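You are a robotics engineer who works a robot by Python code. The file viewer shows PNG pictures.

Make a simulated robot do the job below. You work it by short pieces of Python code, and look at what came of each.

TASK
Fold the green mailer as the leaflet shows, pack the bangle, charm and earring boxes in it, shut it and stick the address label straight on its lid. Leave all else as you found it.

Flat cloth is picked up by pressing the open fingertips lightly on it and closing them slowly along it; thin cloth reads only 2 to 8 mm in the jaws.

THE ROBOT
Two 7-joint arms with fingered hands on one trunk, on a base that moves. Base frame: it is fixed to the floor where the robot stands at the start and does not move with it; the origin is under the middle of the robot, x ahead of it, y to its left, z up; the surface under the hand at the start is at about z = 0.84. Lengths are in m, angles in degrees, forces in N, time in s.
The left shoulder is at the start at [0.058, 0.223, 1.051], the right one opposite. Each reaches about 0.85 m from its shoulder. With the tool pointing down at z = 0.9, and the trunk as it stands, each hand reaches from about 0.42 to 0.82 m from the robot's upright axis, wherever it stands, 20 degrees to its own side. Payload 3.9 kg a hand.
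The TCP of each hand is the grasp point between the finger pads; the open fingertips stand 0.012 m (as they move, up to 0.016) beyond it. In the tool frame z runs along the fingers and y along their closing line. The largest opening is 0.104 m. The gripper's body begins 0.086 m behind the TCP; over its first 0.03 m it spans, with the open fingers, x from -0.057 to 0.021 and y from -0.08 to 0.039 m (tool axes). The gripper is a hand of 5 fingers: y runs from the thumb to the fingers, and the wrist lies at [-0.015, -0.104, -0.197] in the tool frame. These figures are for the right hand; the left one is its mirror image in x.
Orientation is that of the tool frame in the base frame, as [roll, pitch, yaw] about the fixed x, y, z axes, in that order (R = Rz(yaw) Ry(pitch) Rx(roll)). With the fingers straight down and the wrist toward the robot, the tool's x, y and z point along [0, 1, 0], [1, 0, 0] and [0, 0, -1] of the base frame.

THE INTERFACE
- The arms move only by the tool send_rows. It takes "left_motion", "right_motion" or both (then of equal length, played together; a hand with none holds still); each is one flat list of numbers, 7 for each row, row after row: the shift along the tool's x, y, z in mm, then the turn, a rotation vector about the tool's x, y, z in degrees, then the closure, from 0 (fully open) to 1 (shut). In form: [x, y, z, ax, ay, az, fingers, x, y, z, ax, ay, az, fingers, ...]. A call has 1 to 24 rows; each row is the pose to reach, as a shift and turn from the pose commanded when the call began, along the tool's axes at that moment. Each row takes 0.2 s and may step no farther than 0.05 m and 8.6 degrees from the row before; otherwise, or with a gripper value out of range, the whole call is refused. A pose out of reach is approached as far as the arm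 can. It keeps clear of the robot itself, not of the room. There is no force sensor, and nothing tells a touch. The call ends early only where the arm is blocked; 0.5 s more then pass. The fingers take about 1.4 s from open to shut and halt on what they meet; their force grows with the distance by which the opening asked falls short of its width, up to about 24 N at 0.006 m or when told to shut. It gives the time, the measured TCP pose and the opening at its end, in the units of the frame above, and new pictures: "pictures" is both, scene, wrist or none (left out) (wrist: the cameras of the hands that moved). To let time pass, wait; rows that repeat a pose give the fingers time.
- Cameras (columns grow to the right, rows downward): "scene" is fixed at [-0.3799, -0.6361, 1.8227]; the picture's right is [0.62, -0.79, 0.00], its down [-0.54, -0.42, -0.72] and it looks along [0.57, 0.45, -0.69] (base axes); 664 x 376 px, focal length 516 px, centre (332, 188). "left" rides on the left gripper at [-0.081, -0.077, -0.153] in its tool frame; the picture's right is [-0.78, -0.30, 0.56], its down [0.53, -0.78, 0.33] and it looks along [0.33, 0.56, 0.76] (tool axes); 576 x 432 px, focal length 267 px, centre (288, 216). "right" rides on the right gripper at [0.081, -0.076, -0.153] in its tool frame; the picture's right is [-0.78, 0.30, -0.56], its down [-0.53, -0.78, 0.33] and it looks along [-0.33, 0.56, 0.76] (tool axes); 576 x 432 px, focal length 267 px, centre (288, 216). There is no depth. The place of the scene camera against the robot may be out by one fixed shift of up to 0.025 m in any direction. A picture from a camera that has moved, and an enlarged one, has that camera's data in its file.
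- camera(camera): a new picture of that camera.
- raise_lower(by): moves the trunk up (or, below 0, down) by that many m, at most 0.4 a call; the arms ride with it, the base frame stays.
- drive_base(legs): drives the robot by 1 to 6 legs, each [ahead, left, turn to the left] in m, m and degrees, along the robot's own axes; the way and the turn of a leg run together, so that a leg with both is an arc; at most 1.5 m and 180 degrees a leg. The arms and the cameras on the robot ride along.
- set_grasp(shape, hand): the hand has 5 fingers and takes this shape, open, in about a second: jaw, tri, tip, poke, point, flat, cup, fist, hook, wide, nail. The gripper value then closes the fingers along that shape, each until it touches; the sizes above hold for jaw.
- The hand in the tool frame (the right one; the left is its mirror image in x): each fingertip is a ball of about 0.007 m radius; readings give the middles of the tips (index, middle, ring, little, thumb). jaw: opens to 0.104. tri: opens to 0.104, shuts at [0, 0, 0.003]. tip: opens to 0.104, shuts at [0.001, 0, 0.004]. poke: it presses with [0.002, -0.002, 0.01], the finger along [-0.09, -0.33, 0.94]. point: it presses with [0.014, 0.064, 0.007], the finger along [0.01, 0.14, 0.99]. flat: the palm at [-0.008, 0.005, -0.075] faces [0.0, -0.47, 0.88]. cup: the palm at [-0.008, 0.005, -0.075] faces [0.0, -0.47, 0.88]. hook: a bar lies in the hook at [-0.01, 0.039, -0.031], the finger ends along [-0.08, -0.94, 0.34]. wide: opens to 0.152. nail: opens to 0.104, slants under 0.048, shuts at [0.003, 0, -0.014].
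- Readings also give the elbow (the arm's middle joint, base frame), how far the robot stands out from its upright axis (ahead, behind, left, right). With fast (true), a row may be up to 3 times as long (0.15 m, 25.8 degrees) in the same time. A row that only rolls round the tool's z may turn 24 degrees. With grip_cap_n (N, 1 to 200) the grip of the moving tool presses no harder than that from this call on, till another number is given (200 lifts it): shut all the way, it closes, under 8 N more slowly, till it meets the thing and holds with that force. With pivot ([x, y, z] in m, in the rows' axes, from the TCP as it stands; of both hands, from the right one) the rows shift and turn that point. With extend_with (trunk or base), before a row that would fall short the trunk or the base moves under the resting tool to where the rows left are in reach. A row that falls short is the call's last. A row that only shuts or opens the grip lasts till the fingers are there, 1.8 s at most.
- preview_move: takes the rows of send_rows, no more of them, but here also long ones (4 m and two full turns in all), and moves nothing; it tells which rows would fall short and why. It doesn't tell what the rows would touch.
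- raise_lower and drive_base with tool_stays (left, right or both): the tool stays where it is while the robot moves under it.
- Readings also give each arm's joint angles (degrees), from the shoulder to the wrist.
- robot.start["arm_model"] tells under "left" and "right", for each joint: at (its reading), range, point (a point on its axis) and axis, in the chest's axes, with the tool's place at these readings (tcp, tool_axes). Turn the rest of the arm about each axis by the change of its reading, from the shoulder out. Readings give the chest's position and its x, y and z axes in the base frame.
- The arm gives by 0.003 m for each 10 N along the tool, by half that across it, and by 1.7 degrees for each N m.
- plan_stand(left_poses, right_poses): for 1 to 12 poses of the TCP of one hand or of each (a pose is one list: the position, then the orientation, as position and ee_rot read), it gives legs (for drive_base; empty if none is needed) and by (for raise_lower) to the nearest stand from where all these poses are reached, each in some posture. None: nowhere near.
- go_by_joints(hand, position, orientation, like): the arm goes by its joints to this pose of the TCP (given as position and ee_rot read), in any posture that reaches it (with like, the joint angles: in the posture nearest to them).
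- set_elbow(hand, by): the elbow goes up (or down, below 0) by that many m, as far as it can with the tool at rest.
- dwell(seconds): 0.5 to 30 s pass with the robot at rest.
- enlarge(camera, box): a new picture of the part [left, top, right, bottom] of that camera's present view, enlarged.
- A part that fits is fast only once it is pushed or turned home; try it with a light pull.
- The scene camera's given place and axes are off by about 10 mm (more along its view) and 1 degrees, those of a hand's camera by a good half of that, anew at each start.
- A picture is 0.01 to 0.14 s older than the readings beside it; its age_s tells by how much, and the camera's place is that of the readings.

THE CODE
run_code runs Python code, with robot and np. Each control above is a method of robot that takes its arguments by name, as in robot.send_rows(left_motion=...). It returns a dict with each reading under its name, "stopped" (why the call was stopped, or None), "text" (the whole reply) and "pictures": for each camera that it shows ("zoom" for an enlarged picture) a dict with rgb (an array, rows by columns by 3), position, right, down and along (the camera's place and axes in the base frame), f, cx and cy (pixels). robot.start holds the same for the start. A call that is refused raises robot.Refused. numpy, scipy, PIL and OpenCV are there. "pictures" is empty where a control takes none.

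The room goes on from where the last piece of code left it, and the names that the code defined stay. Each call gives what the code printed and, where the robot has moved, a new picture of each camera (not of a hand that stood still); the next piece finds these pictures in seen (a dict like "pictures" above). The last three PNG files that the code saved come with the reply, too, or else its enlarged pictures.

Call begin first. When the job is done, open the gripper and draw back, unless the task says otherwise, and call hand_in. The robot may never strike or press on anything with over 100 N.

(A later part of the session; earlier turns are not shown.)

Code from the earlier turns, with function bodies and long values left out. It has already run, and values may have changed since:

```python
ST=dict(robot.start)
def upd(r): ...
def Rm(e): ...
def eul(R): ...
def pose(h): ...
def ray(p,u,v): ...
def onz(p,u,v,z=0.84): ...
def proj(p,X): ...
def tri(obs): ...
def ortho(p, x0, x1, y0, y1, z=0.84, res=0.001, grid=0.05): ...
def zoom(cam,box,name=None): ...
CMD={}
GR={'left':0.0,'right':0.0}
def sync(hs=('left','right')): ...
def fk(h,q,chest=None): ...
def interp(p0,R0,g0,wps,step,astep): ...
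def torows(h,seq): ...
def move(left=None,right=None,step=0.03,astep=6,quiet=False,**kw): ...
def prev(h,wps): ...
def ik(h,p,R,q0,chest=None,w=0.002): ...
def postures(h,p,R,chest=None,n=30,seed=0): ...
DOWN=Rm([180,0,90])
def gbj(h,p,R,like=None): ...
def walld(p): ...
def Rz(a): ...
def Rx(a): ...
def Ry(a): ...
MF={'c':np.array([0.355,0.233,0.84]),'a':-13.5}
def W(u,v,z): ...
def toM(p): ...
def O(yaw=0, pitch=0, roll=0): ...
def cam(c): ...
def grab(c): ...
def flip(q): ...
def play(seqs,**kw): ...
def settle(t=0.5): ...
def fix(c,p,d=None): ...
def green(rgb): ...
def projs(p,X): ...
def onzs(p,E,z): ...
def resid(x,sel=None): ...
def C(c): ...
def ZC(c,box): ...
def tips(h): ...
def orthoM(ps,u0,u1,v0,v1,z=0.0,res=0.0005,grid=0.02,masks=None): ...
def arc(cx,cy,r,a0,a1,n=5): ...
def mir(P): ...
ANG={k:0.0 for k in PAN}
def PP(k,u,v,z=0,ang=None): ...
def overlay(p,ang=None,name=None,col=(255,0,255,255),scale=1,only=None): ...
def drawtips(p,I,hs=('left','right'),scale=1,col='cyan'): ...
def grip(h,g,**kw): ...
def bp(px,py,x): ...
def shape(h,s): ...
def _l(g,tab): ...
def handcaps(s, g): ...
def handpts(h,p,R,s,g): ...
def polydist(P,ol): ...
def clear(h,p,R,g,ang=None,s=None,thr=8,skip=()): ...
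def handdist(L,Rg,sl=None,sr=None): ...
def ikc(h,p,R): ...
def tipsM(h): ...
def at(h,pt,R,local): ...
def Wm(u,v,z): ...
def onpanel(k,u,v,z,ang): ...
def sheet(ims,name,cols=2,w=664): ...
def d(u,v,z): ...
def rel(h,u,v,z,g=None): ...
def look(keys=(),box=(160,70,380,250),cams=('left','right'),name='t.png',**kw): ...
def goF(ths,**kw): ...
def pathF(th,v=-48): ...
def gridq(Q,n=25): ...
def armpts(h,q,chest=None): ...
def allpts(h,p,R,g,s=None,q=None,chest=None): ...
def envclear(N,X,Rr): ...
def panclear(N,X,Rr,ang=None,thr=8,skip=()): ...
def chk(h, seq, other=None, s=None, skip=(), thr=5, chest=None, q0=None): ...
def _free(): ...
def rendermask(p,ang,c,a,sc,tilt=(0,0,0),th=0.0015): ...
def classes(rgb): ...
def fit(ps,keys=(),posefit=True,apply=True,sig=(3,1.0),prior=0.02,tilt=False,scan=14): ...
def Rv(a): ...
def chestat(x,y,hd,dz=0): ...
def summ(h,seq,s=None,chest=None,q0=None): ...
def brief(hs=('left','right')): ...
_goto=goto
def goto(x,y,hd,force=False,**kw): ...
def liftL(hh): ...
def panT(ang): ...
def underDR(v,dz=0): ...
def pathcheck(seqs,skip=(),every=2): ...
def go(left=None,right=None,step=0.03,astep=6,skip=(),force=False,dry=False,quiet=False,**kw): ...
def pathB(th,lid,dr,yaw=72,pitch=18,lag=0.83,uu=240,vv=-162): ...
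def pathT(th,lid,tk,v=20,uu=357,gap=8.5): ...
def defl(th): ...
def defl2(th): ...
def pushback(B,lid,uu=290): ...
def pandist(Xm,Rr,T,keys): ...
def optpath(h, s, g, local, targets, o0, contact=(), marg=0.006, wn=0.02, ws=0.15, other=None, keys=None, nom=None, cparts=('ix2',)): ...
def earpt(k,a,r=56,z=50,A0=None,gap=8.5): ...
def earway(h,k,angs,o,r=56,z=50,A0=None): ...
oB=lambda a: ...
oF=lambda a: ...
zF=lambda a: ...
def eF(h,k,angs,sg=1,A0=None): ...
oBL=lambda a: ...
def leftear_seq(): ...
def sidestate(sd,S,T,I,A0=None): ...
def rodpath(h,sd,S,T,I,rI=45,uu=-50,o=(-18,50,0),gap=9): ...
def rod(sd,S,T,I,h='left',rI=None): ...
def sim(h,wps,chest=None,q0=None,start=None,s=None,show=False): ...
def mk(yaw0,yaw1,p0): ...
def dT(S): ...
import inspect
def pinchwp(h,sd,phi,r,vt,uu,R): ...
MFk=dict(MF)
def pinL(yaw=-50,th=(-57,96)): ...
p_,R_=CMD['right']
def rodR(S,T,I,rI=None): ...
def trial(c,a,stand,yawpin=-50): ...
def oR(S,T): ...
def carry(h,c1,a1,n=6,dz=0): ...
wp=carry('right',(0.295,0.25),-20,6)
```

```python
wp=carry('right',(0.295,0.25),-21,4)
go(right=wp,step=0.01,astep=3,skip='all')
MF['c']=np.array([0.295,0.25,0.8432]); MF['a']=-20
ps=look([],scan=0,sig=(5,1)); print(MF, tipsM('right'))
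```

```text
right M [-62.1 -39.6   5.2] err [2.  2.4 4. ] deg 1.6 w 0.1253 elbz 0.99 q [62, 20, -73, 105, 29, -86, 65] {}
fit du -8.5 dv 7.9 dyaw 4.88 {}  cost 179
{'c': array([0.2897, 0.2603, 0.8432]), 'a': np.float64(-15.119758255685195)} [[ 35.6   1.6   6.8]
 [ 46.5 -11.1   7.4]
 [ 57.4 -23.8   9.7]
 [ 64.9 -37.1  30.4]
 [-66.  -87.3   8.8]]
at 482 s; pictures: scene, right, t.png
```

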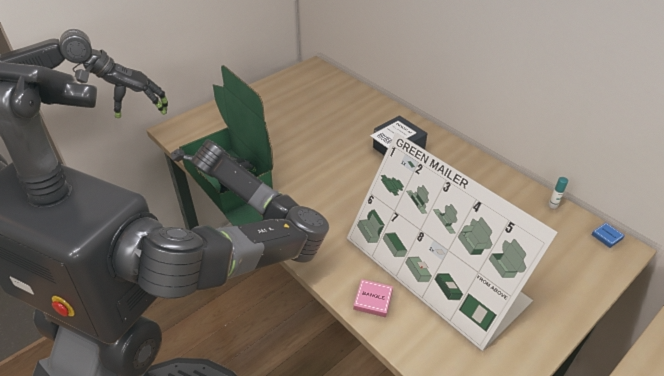

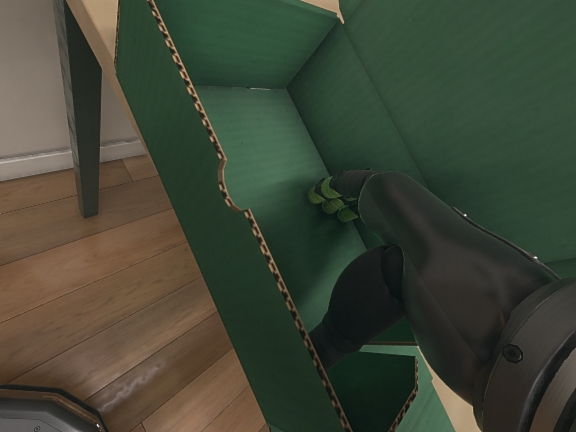

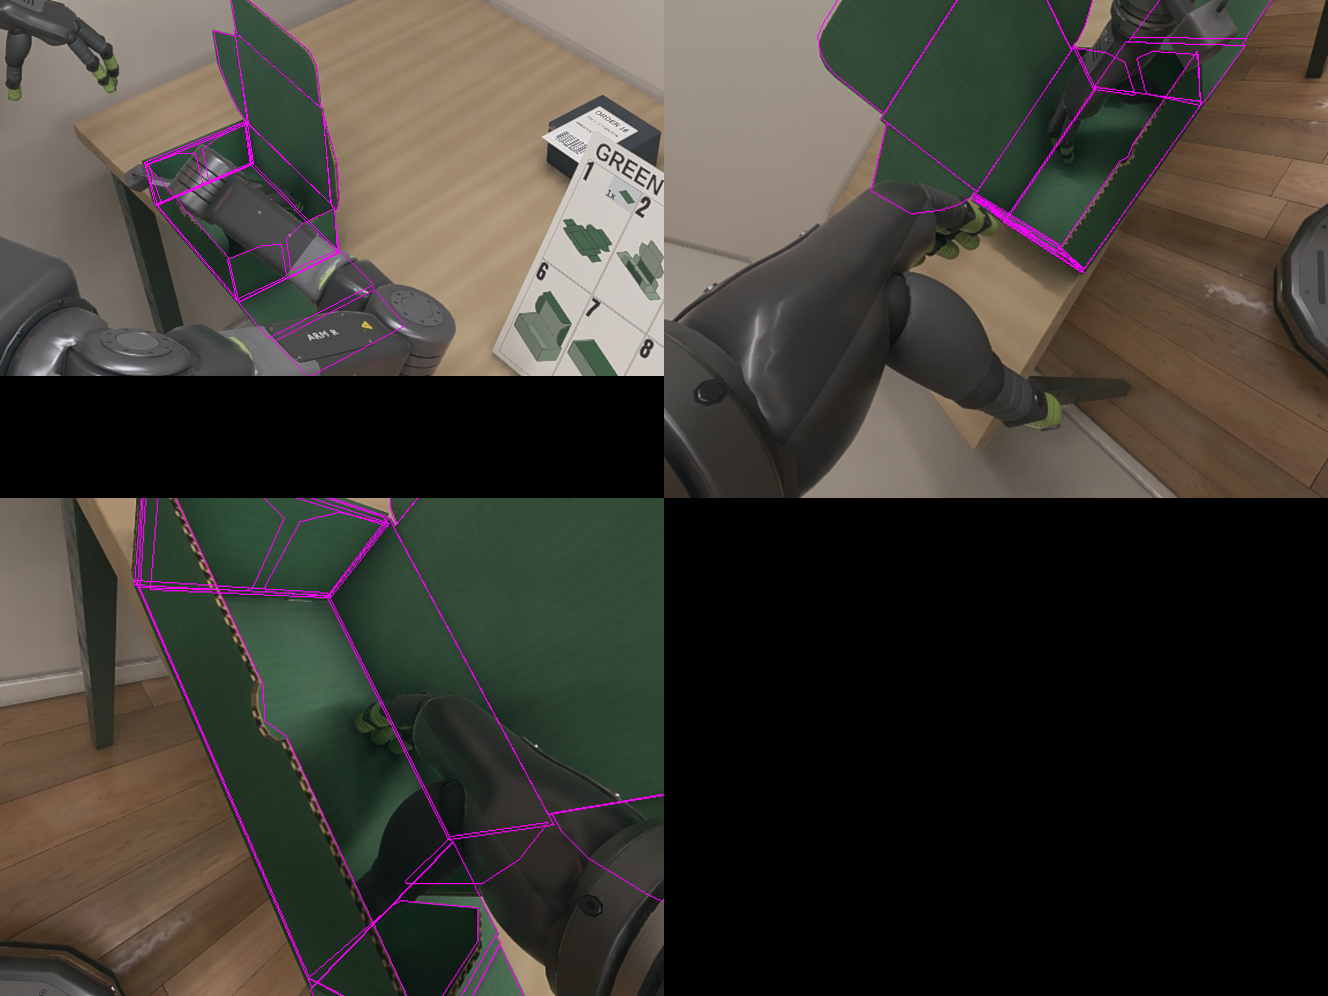

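```python
wp=carry('right',(0.298,0.25),-21.5,2)
go(right=wp,step=0.006,astep=2,skip='all')
MF['c']=np.array([0.297,0.25,0.8432]); MF['a']=-20
ps=look([],scan=0,sig=(5,1)); print(MF, tipsM('right'))
```

```text
right M [ -8.4 -51.3   6. ] err [0.6 2.  4.8] deg 1.5 w 0.1252 elbz 0.99 q [62, 20, -73, 105, 27, -89, 69] {}
fit du -7.6 dv 6.0 dyaw 3.01 {}  cost 219
{'c': array([0.2919, 0.2582, 0.8432]), 'a': np.float64(-16.986474911616877)} [[ 42.7  -7.7   7.4]
 [ 52.6 -22.4   6.9]
 [ 62.6 -34.6  10.3]
 [ 66.9 -48.8  29.7]
 [-66.2 -88.   11.3]]
at 485 s; pictures: scene, right, t.png
```

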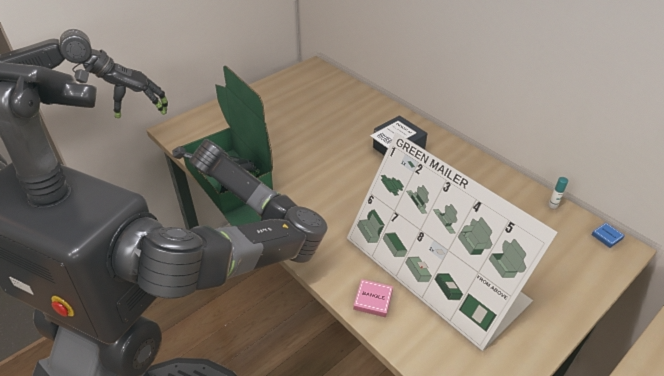

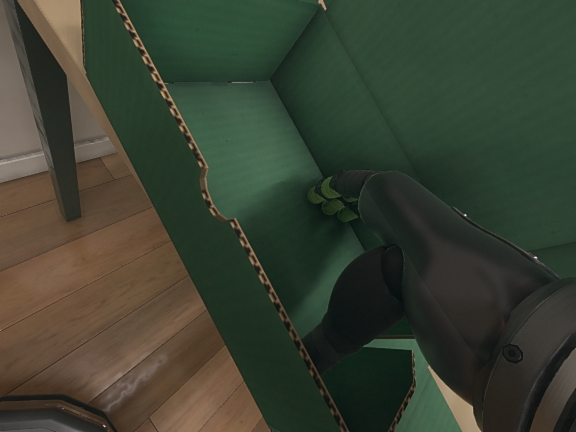

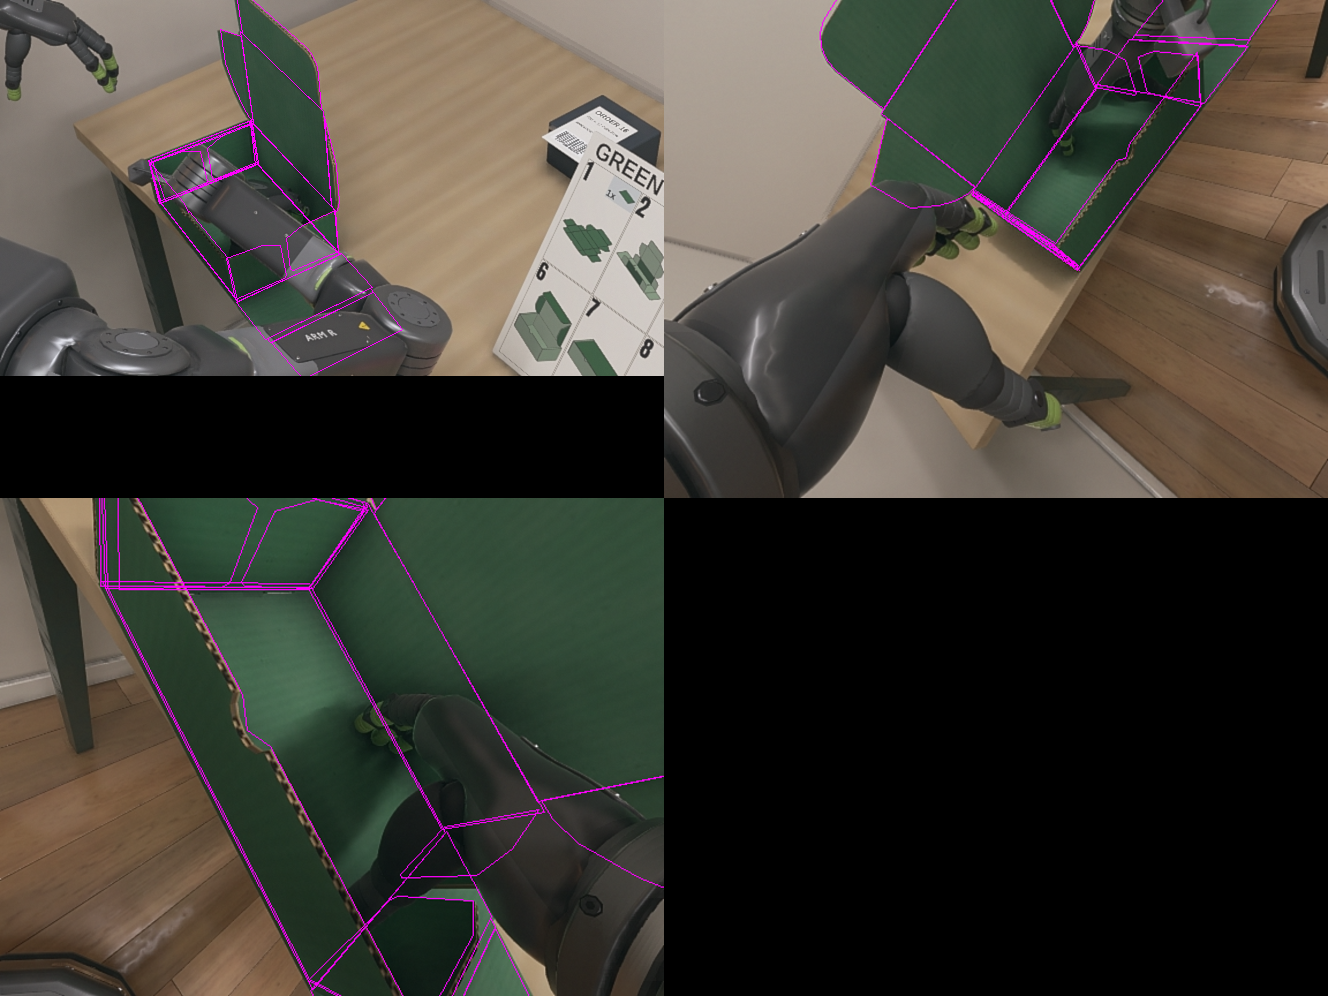

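```python
go(right=[rel('right',0,0,4,0.25),rel('right',-2,0,9,0.4),rel('right',-4,0,14,0.55)],step=0.01,skip='all')
go(right=[rel('right',-15,0,60,0.55),rel('right',-40,-10,130,0.55)],step=0.03,skip=('base',))
ps=look(['DR','lid'],scan=4,sig=(3,1)); print(MF)
```

```text
right M [-15.  -52.4  14. ] err [-1.  -0.2 -1.2] deg 0.2 w 0.1089 elbz 1.00 q [62, 19, -72, 106, 29, -92, 70] {}
right M [-53.9 -64.7 147.8] err [ 0.1 -2.5  2.6] deg 0.1 w 0.0705 elbz 1.09 q [81, 17, -70, 115, 48, -106, 79] {}
fit du 0.2 dv 0.1 dyaw 0.06 {'DR': 20.2, 'lid': 1.3}  cost 276
{'c': array([0.2921, 0.2583, 0.8432]), 'a': np.float64(-16.92804792164603)}
at 490 s; pictures: scene, right, t.png
```

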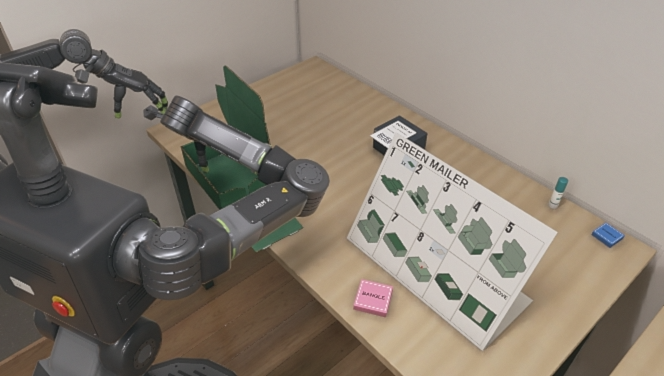

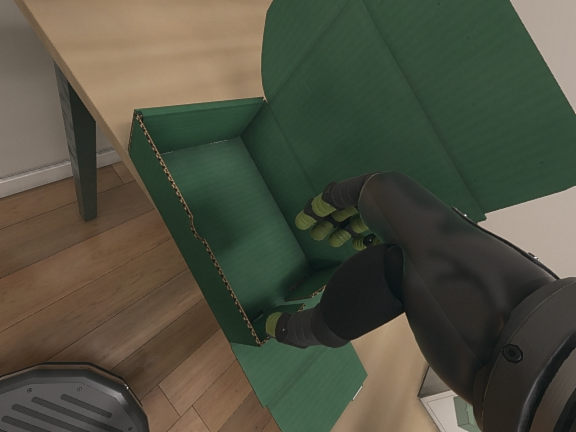

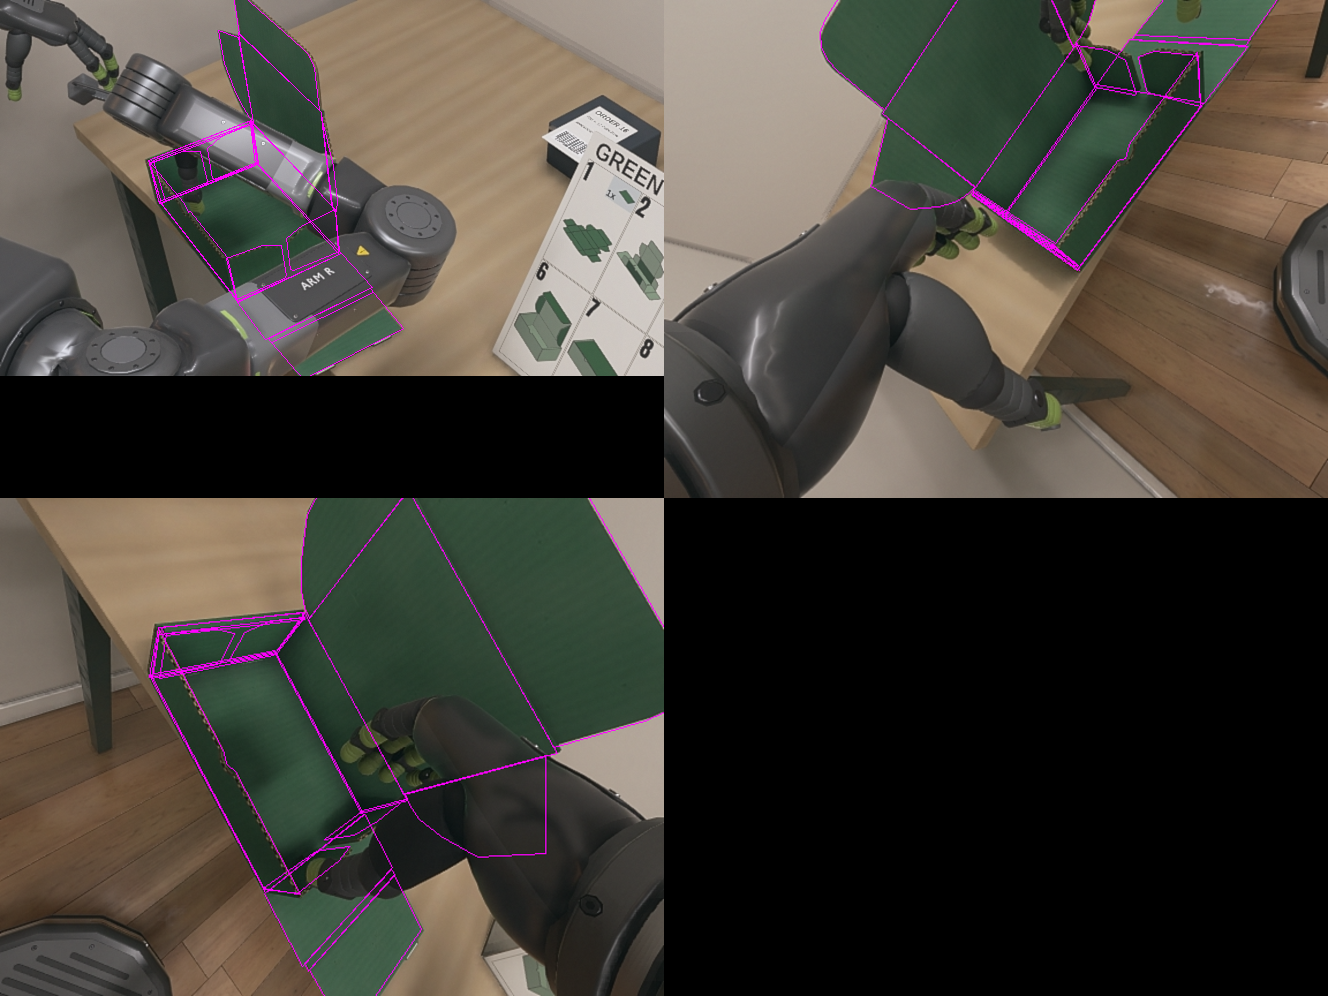

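```python
def rp(x,y,z,yaw=0,pitch=0,roll=0,g=None):
    x0,y0,h0=ST['robot x, y, heading']
    return (np.array([x0,y0,0])+Rz(h0)@np.array([x,y,z]),Rz(h0+yaw)@Ry(-pitch)@Rx(roll)@DOWN,g)
wl=[rp(0.42,0.16,1.02,-35,10,0,0.5)]; wr=[rp(0.42,-0.17,1.02,25,15,0,0.55)]
sim('left',wl); sim('right',wr)
go(right=wr,step=0.03); go(left=wl,step=0.03)
print(ST['left_elbow'],ST['right_elbow'])
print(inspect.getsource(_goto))
```

```text
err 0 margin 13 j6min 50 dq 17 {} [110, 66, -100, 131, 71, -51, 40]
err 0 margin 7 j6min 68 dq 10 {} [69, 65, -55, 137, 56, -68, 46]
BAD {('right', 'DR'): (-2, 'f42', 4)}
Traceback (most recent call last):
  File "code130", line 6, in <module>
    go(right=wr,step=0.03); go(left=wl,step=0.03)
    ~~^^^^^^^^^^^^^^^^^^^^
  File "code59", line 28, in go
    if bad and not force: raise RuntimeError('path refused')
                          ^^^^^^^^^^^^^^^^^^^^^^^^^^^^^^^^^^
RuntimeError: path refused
at 490 s; pictures: none, as the robot has not moved
```

```python
goto(-0.33,0.13,8)
print(ST['robot x, y, heading'])
wl=[rp(0.46,0.18,1.02,-40,10,0,0.5)]; wr=[rp(0.46,-0.17,1.02,25,15,0,0.55)]
sim('left',wl); sim('right',wr)
go(right=wr,step=0.03); go(left=wl,step=0.03)
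print(ST['left_elbow'],ST['right_elbow'])
```

```text
base [-0.3331, 0.128, 7.7] None
[-0.3331, 0.128, 7.7]
err 0 margin 23 j6min 45 dq 15 {} [110, 65, -101, 121, 83, -45, 21]
err 0 margin 13 j6min 65 dq 9 {} [72, 62, -58, 130, 57, -65, 42]
right M [ -71.7 -271.9  178.9] err [-0.5 -2.3  2.1] deg 0.5 w 0.0705 elbz 1.11 q [74, 64, -60, 130, 57, -64, 43] {}
left M [-215.9   47.3  177.1] err [ 1.1 -1.3  0.3] deg 0.4 w 0.0598 elbz 1.20 q [112, 65, -103, 121, 83, -45, 22] {}
[-0.2303, 0.6595, 1.1965] [-0.0879, -0.3462, 1.1057]
at 500 s; pictures: scene, right, left
```

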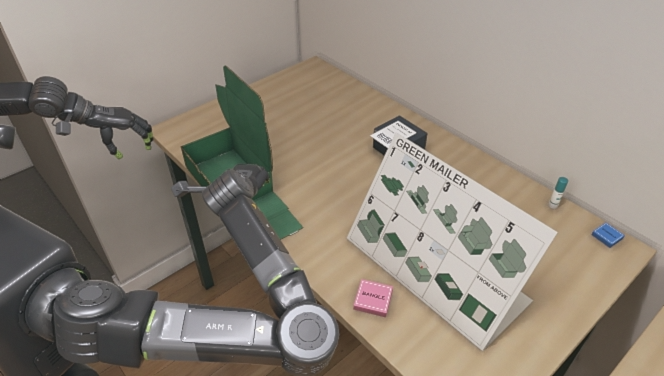

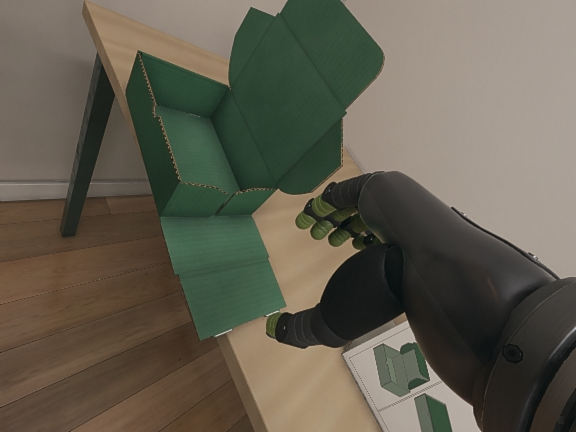

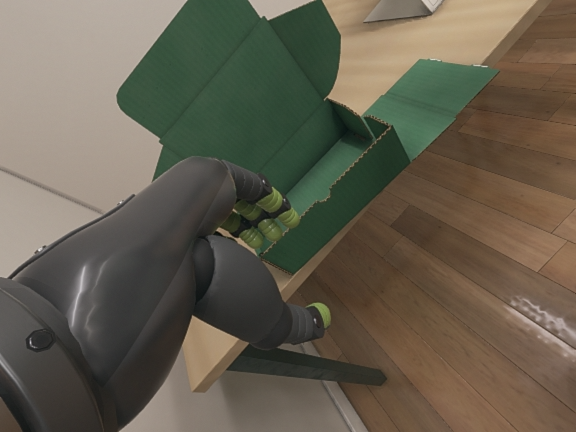

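```python
r=upd(robot.set_elbow(hand='left',by=-0.14)); sync(); brief(['left']); print(ST['left_elbow'])
MFk=dict(MF)
trial(tuple(MF['c'][:2]),MF['a'],(-0.31,0.27,-7),-45)
```

```text
left M [-216.3   47.8  177.8] err [0. 0. 0.] deg 0.0 w 0.0516 elbz 1.06 q [60, 56, -40, 121, 73, -72, 15] {}
[-0.2045, 0.6381, 1.0591]
--- (np.float64(0.29212058073224556), np.float64(0.25831976260808526)) -16.92804792164603 (-0.31, 0.27, -7)
err 0 margin 31 j6min 65 dq 12 {'table': -7, 'wall': 56} [63, 25, -55, 69, 71, -65, -24]
S0 {'table': (9, 'ix2')} oth 249 ix2 ix2 [26, 49, -74, 114, -52, -67, 103] 
S15 {} oth 249 ix2 ix1 [29, 53, -72, 123, -44, -67, 97] 
S35 {} oth 227 ix2 ix0 [38, 56, -69, 132, -22, -67, 87] 
S60 {} oth 191 ix2 palm [50, 52, -67, 133, 2, -69, 78] 
S90 {} oth 130 ix2 palm [66, 34, -65, 124, 27, -89, 67] 
T30 {} oth 95 ix2 palm [68, 26, -67, 117, 29, -94, 66] 
T50 {} oth 76 ix2 palm [67, 22, -68, 111, 32, -93, 65] 
y30 {} oth 76 ix2 palm [68, 27, -68, 111, 38, -85, 52] 
y60 {} oth 76 ix2 palm [70, 34, -66, 103, 60, -66, 12] 
y90 {} oth 76 ix2 palm [73, 31, -64, 84, 87, -65, -37] 
pinch {} oth 71 ix1 ix0 [70, 26, -67, 75, 87, -64, -41]
at 502 s; pictures: scene, left
```

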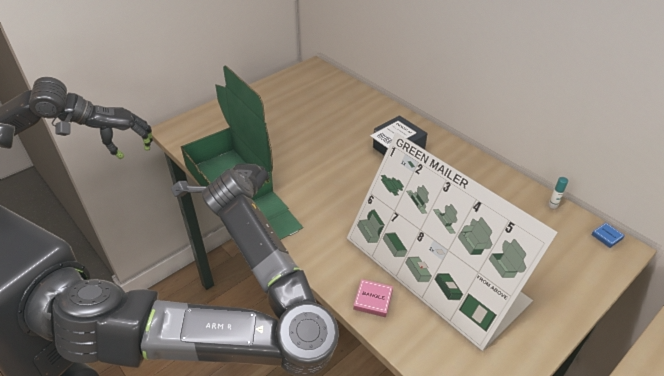

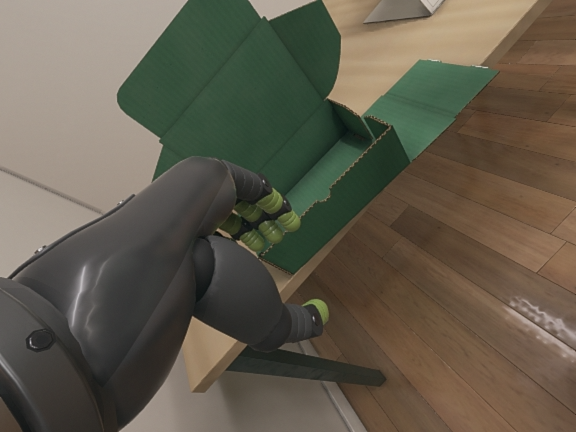

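```python
goto(-0.333,0.128,-6)
goto(-0.31,0.25,-6)
print(ST['left_elbow'],ST['right_elbow']); brief()
ps=look(['DR','lid'],scan=4,sig=(3,1)); print(MF)
```

```text
base [-0.334, 0.1295, -5.9] None
base [-0.3104, 0.2533, -5.9] None
[-0.0626, 0.7163, 1.061] [-0.1859, -0.2733, 1.1054]
left M [-156.4   78.9  179. ] err [0. 0. 0.] deg 0.0 w 0.0516 elbz 1.06 q [60, 56, -40, 121, 73, -72, 15] {'wall': (78, 'elbow')}
right M [ -90.9 -265.9  178. ] err [0. 0. 0.] deg 0.0 w 0.0705 elbz 1.11 q [73, 64, -60, 130, 57, -64, 43] {}
fit du -0.3 dv 1.6 dyaw -0.31 {'DR': 21.3, 'lid': 0.8}  cost 164
{'c': array([0.2923, 0.2599, 0.8432]), 'a': np.float64(-17.237892619506386)}
at 506 s; pictures: scene, right, left, t.png
```

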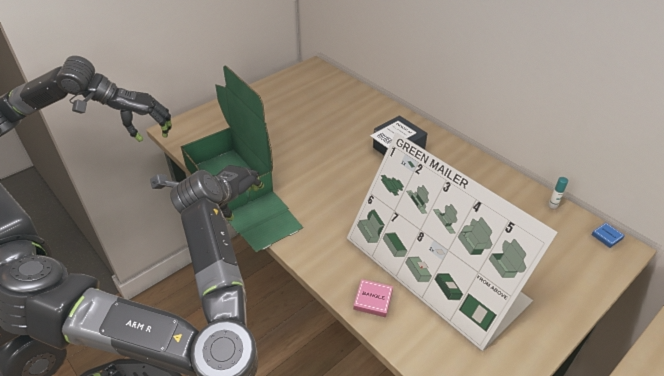

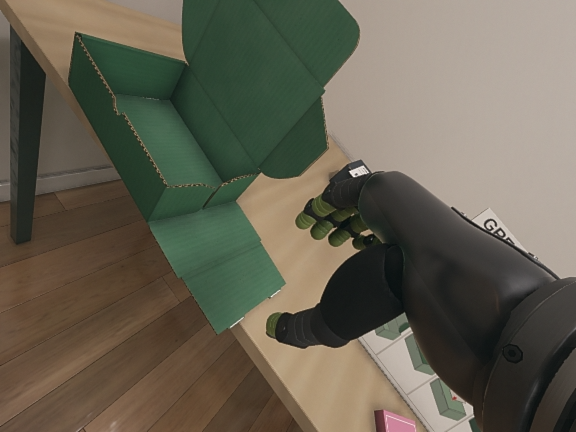

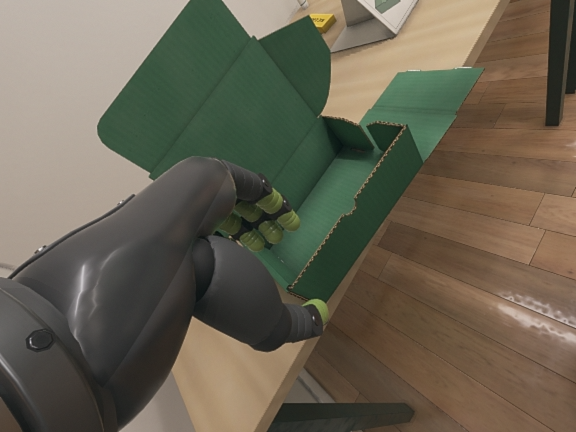

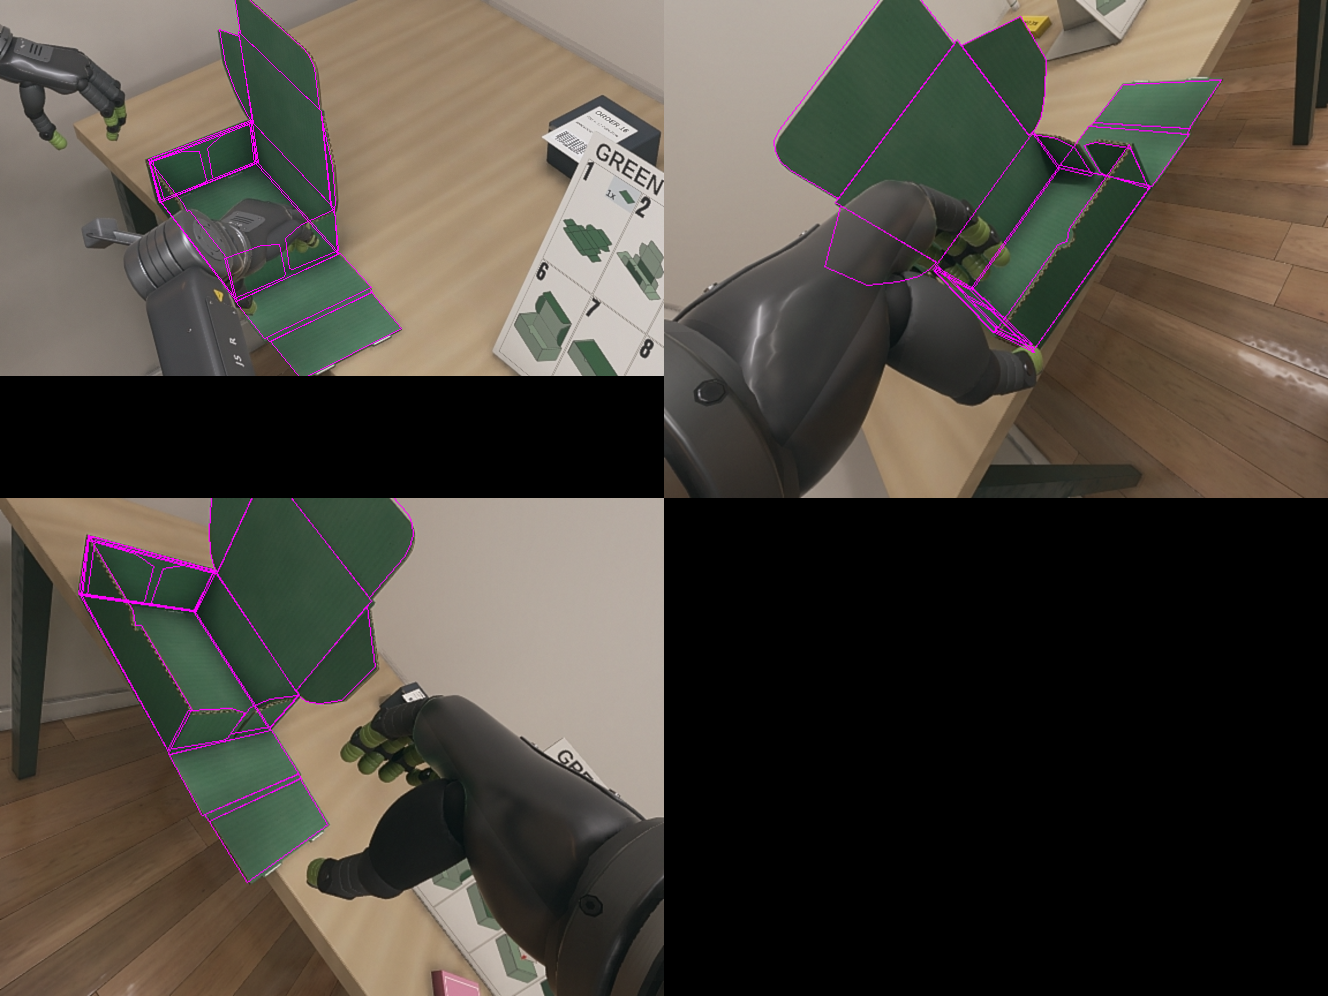

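```python
I1=orthoM([ZC('right',(130,170,370,350))],-0.12,0.10,-0.36,-0.10,z=-0.0015,res=0.0004); I1.save('t2.png')
shape('left','wide'); 
R_=O(-47,-2,0); PINL=(at('left',(-55,94,5.5),R_,(0,-69,-4)),R_,0.2)
print(np.round(toM(PINL[0])*1000,1))
up=lambda w,dz,g=None,du=0,dv=0:(w[0]+d(du,dv,dz),w[1],w[2] if g is None else g)
wl=[up(PINL,130,0.45,-25),up(PINL,80,0.45,-5),up(PINL,40,0.3),up(PINL,22,0.2)]
go(left=wl,step=0.025,skip=('base',))
print(tipsM('left'))
ps=look(None)
```

```text
[-8.1 43.7 -0.9]
BAD {('left', 'B'): (-1, 'f42', 11)}
Traceback (most recent call last):
  File "code134", line 7, in <module>
    go(left=wl,step=0.025,skip=('base',))
    ~~^^^^^^^^^^^^^^^^^^^^^^^^^^^^^^^^^^^
  File "code59", line 28, in go
    if bad and not force: raise RuntimeError('path refused')
                          ^^^^^^^^^^^^^^^^^^^^^^^^^^^^^^^^^^
RuntimeError: path refused
at 507 s; pictures: scene, left, t2.png
```

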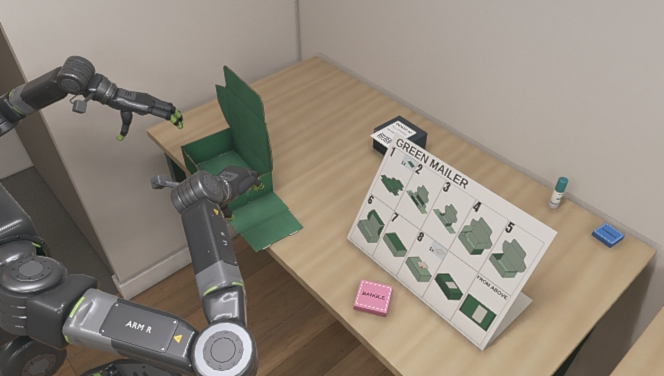

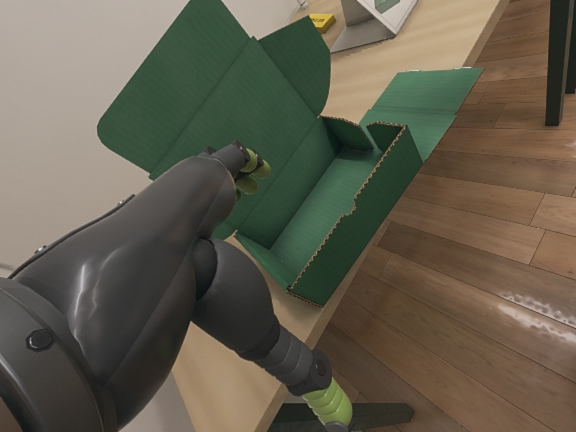

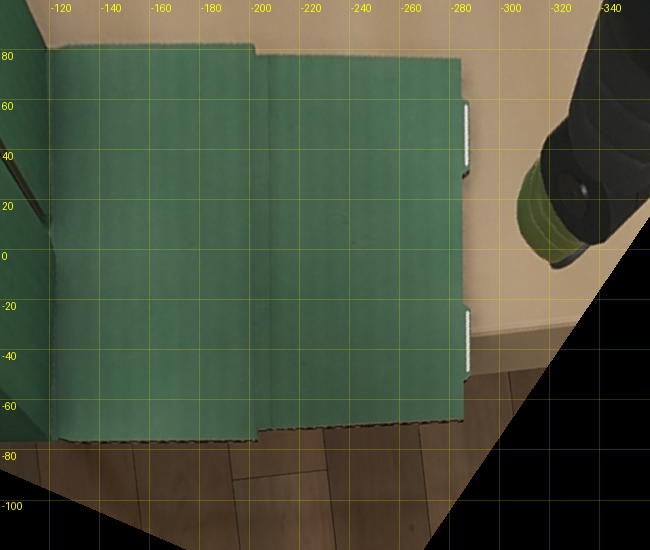

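```python
R_=O(-53,-2,0); PINL=(at('left',(-56,95,5.5),R_,(0,-69,-4)),R_,0.2)
print(np.round(toM(PINL[0])*1000,1))
wl=[up(PINL,130,0.45,-25),up(PINL,80,0.45,-5),up(PINL,40,0.3),up(PINL,22,0.2)]
go(left=wl,step=0.025,skip=('base',))
print(tipsM('left'))
ps=look(None)
```

```text
[-14.6  40.   -0.9]
left M [-12.9  41.5  20.2] err [ 1.7  1.5 -0.9] deg 0.4 w 0.1207 elbz 1.02 q [65, 26, -53, 68, 76, -71, -34] {}
[[ 23.  -16.6  19.5]
 [ 37.5  -6.5  18. ]
 [ 49.9   3.7  22.6]
 [ 61.2  14.8  42.7]
 [-53.5  96.3  26.1]]
at 510 s; pictures: scene, left, t.png
```

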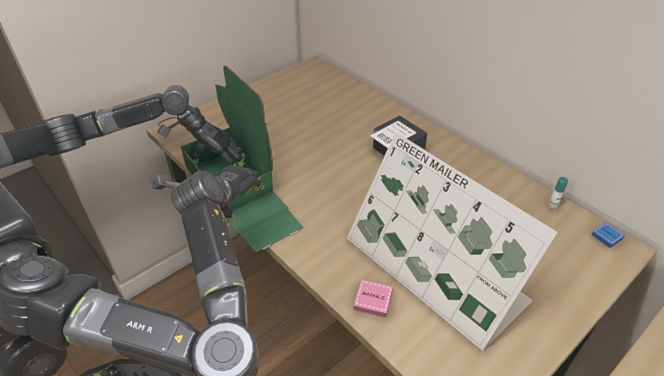

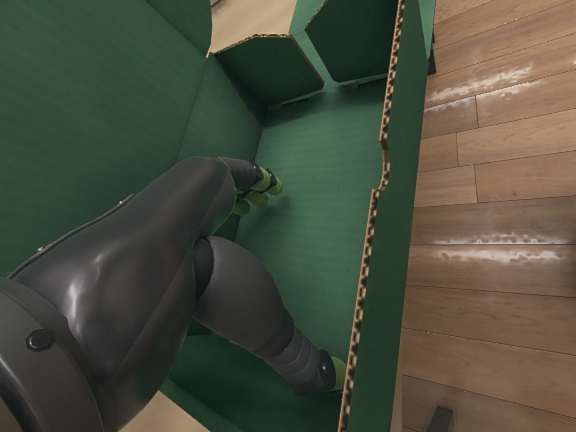

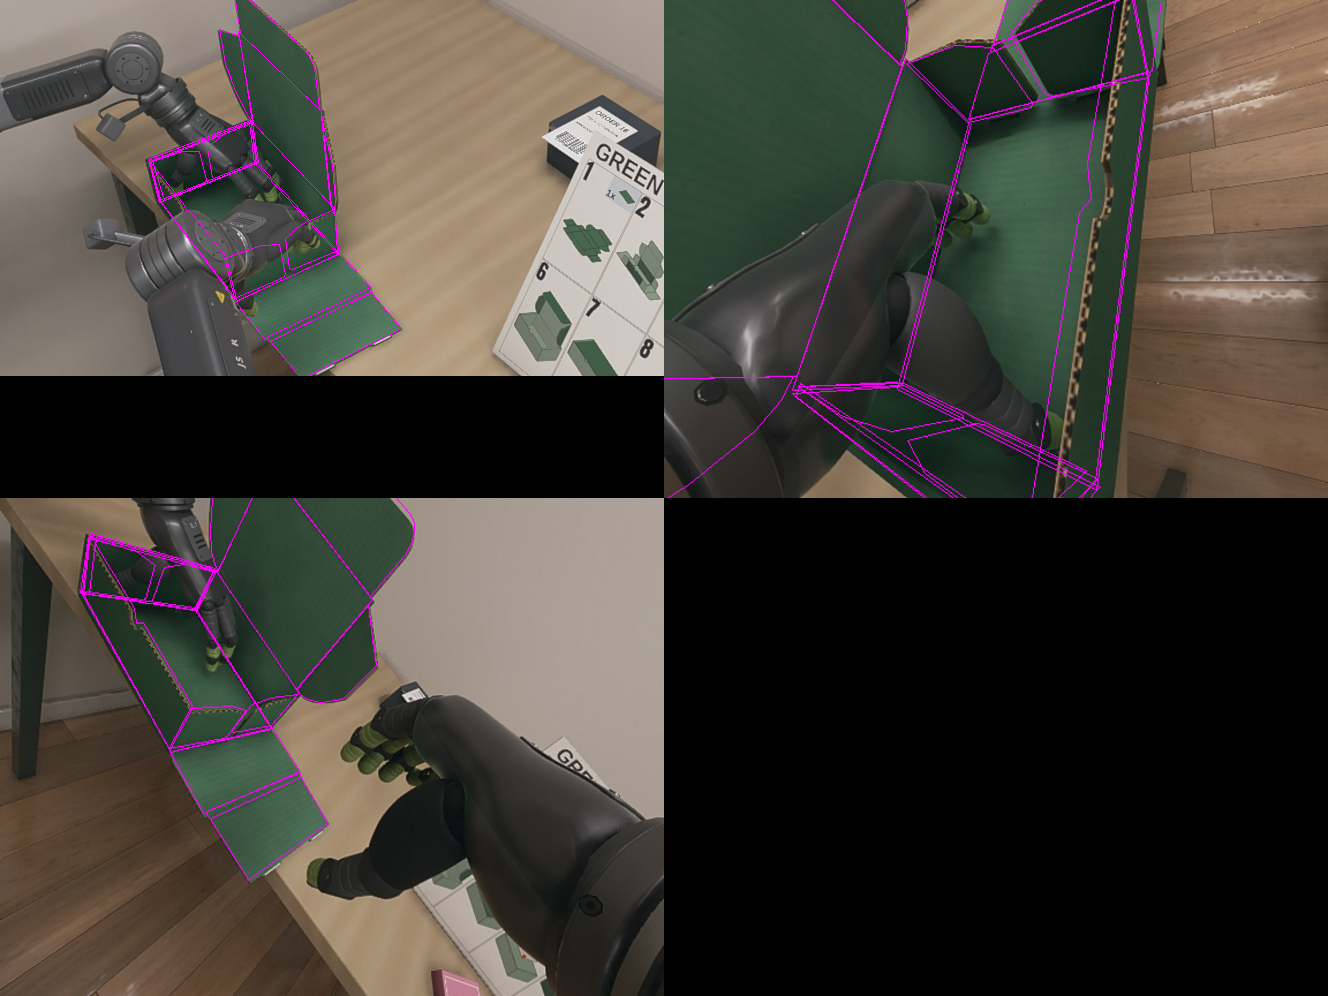

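```python
PINL=(PINL[0]+d(-3,-1,3.5),PINL[1],0.2)
go(left=[up(PINL,10),PINL],step=0.006,skip='all'); print(tipsM('left'))
shape('right','point')
def pushD(h,sd,ang,r=52,lu=215,o=(10,50,0),gap=8.5,A0=None):
    sg=1 if sd=='L' else -1; A=dict(A0 or ANG); A['D'+sd]=ang
    pt=onpanel('D'+sd,lu,sg*(110+r),gap,A); R=O(*o)
    return at(h,pt,R,(-14,63,0)),R,0.0,A
seq=[('pre',)+pushD('right','R',21,gap=35,o=(5,45,0))]+[(str(a_),)+pushD('right','R',a_,o=(np.interp(a_,[-45,21],[25,5]),45,0)) for a_ in (21,5,-10,-25,-40)]
chk('right',seq)
```

```text
left M [-14.9  40.2   7.6] err [2.7 1.1 5. ] deg 0.9 w 0.1196 elbz 1.01 q [63, 26, -53, 69, 76, -69, -35] {}
[[ 20.9 -18.    8. ]
 [ 34.9  -8.    8.4]
 [ 47.8   2.3  11.3]
 [ 58.9  13.6  31.4]
 [-56.5  95.8  12.3]]
pre [-16, -164, 94] {} {} other (115, 'cam', 'cam') q [54, 30, -75, 114, -24, -85, 81] 
21 [9, -173, 94] {'DR': ('ix2', 0, 'in')} {} other (117, 'cam', 'cam') q [55, 31, -73, 111, -22, -81, 82] 
5 [24, -182, 93] {'DR': ('ix2', 0, 'in')} {} other (138, 'cam', 'cam') q [56, 36, -73, 110, -20, -71, 83] 
-10 [40, -187, 93] {'DR': ('ix2', 0, 'in')} {} other (155, 'cam', 'cam') q [57, 39, -73, 108, -18, -62, 83] 
-25 [55, -188, 93] {'DR': ('ix2', 0, 'in')} {} other (168, 'th1', 'ix0') q [58, 41, -73, 105, -16, -53, 83] 
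-40 [70, -186, 93] {'DR': ('ix2', 0, 'in')} {} other (170, 'th1', 'ix0') q [60, 42, -73, 101, -15, -44, 83]
at 513 s; pictures: scene, right, left
```

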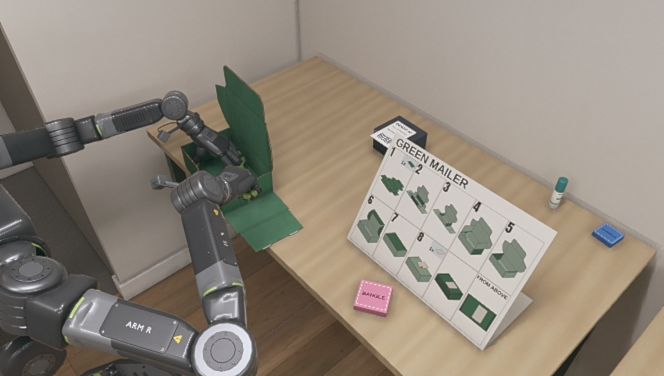

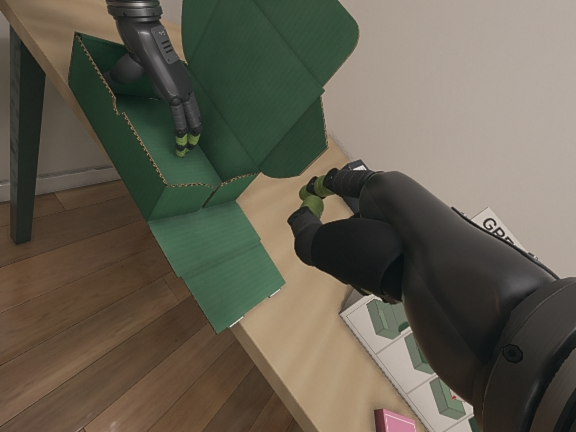

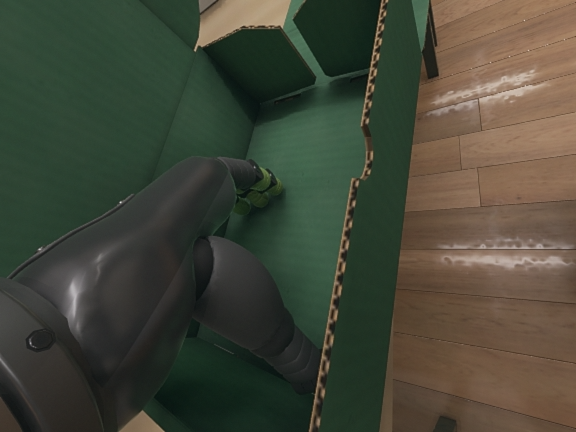

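```python
PINL=(PINL[0]+d(0,0,-1.5),O(-53,0.3,0),0.2)
go(left=[PINL],step=0.006,skip='all'); print(tipsM('left'))
go(right=[seq[0][1:4]],step=0.03)
go(right=[s_[1:4] for s_ in seq[1:5]],step=0.008,skip=('DR',))
ANG['DR']=-20
ps=look(['DR','lid','B'],scan=14,sig=(3,1))
```

```text
left M [-16.   39.5   4.4] err [1.5 0.5 3.3] deg 0.9 w 0.1191 elbz 1.01 q [62, 27, -53, 70, 78, -67, -36] {}
[[ 19.6 -18.7   7.6]
 [ 34.7  -9.2   5.7]
 [ 46.5   1.7  10.8]
 [ 57.1  13.6  30.7]
 [-57.7  95.4   6.3]]
right M [ -13.5 -164.1   94.6] err [ 2.4 -0.2  1. ] deg 0.3 w 0.0959 elbz 0.97 q [53, 30, -74, 115, -24, -85, 80] {}
right M [  57.4 -188.9   94.2] err [ 2.1 -0.5  0.8] deg 0.2 w 0.0003 elbz 1.01 q [58, 41, -73, 106, -16, -54, 83] {}
fit du -3.5 dv -2.4 dyaw 0.44 {'DR': -13.2, 'lid': -1.3, 'B': 83.2}  cost 463
at 519 s; pictures: scene, right, t.png
```

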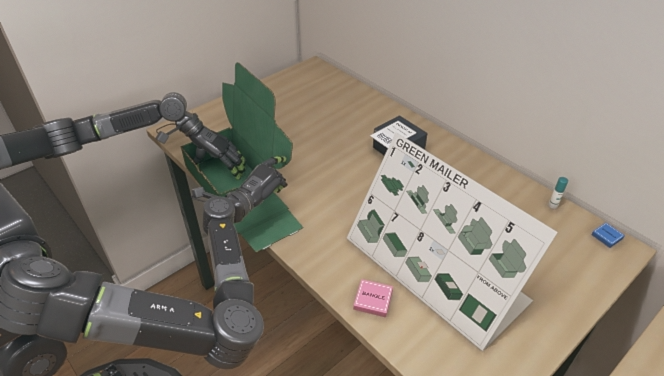

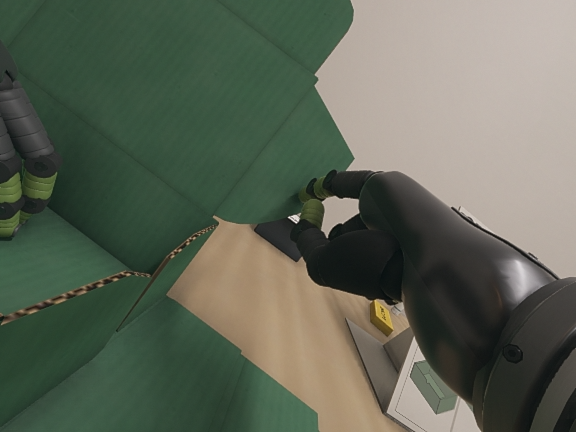

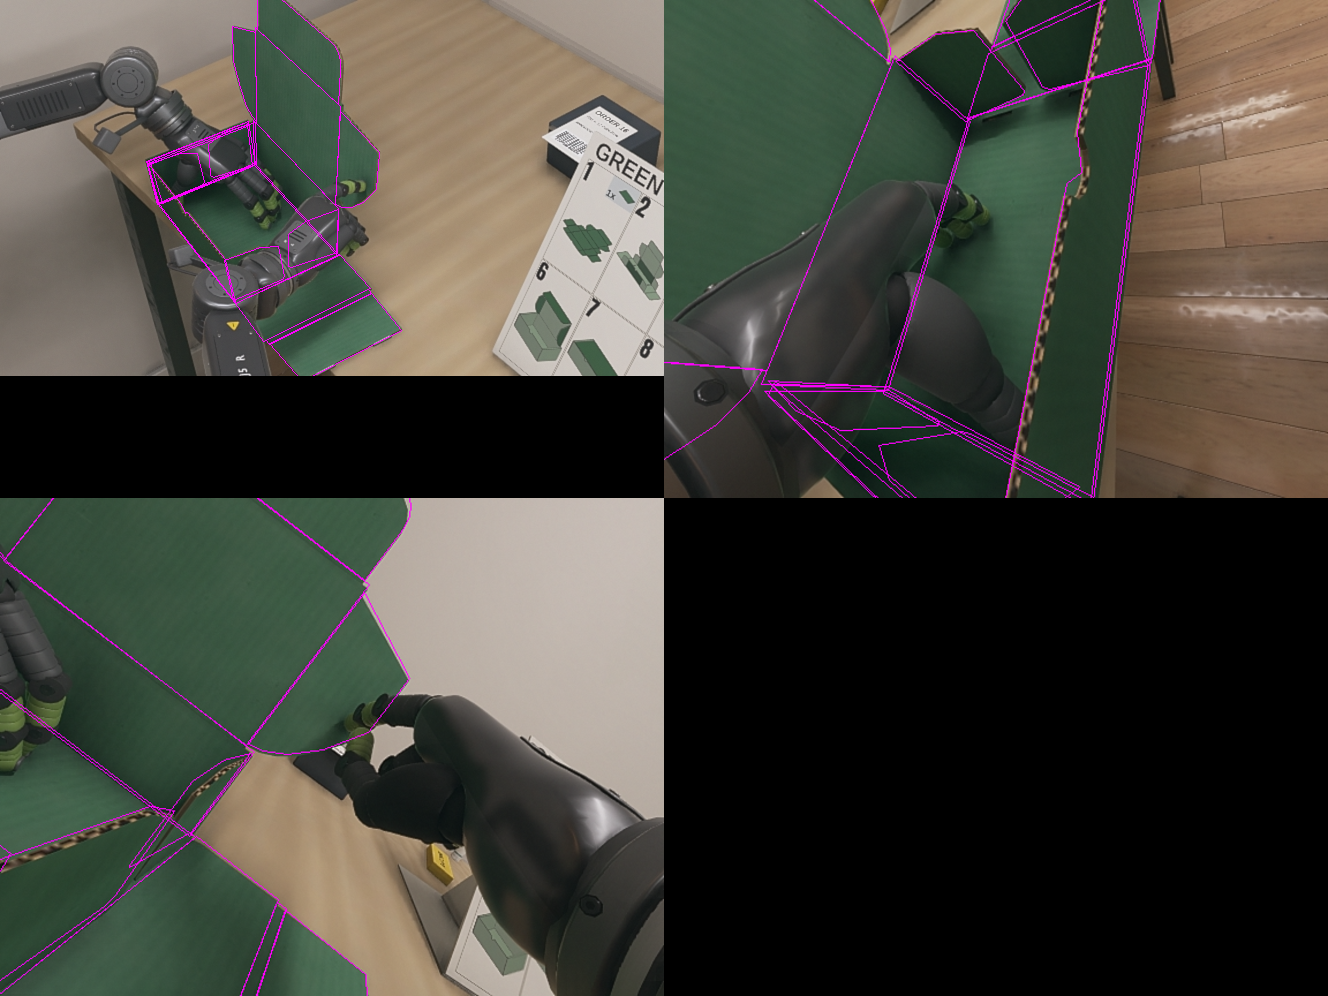

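```python
A1=dict(ANG)
wp=[pushD('right','R',a_,o=(22,45,0),A0=A1)[:3] for a_ in (-20,-28,-36,-41)]
go(right=wp,step=0.006,skip=('DR',))
ANG['DR']=-36
ps=look(['DR','lid','B'],scan=10,sig=(3,1),name='t2.png')
go(right=[wp[1],pushD('right','R',0,o=(15,45,0),A0=A1)[:3],seq[0][1:4]],step=0.015,skip=('DR',))
ANG.update(DR=0,B=87,lid=0)
ps=look(['DR','lid','B','eBR','eFR'],scan=10,sig=(3,1))
```

```text
right M [  85.6 -185.1   88.2] err [-0.5 -0.6 -0.2] deg 0.4 w 0.0961 elbz 1.01 q [59, 40, -72, 99, -16, -44, 84] {}
fit du 1.5 dv 0.9 dyaw 1.40 {'DR': -31.2, 'lid': -7.3, 'B': 84.1}  cost 497
right M [ -19.6 -160.4   95.1] err [-0.5  1.5  1.5] deg 0.2 w 0.0 elbz 0.97 q [53, 30, -74, 115, -25, -85, 80] {}
fit du -1.4 dv 1.7 dyaw 0.19 {'DR': -3.7, 'lid': 0.8, 'B': 82.4, 'eBR': 88.3, 'eFR': 84.6}  cost 375
at 523 s; pictures: scene, right, t2.png, t.png
```

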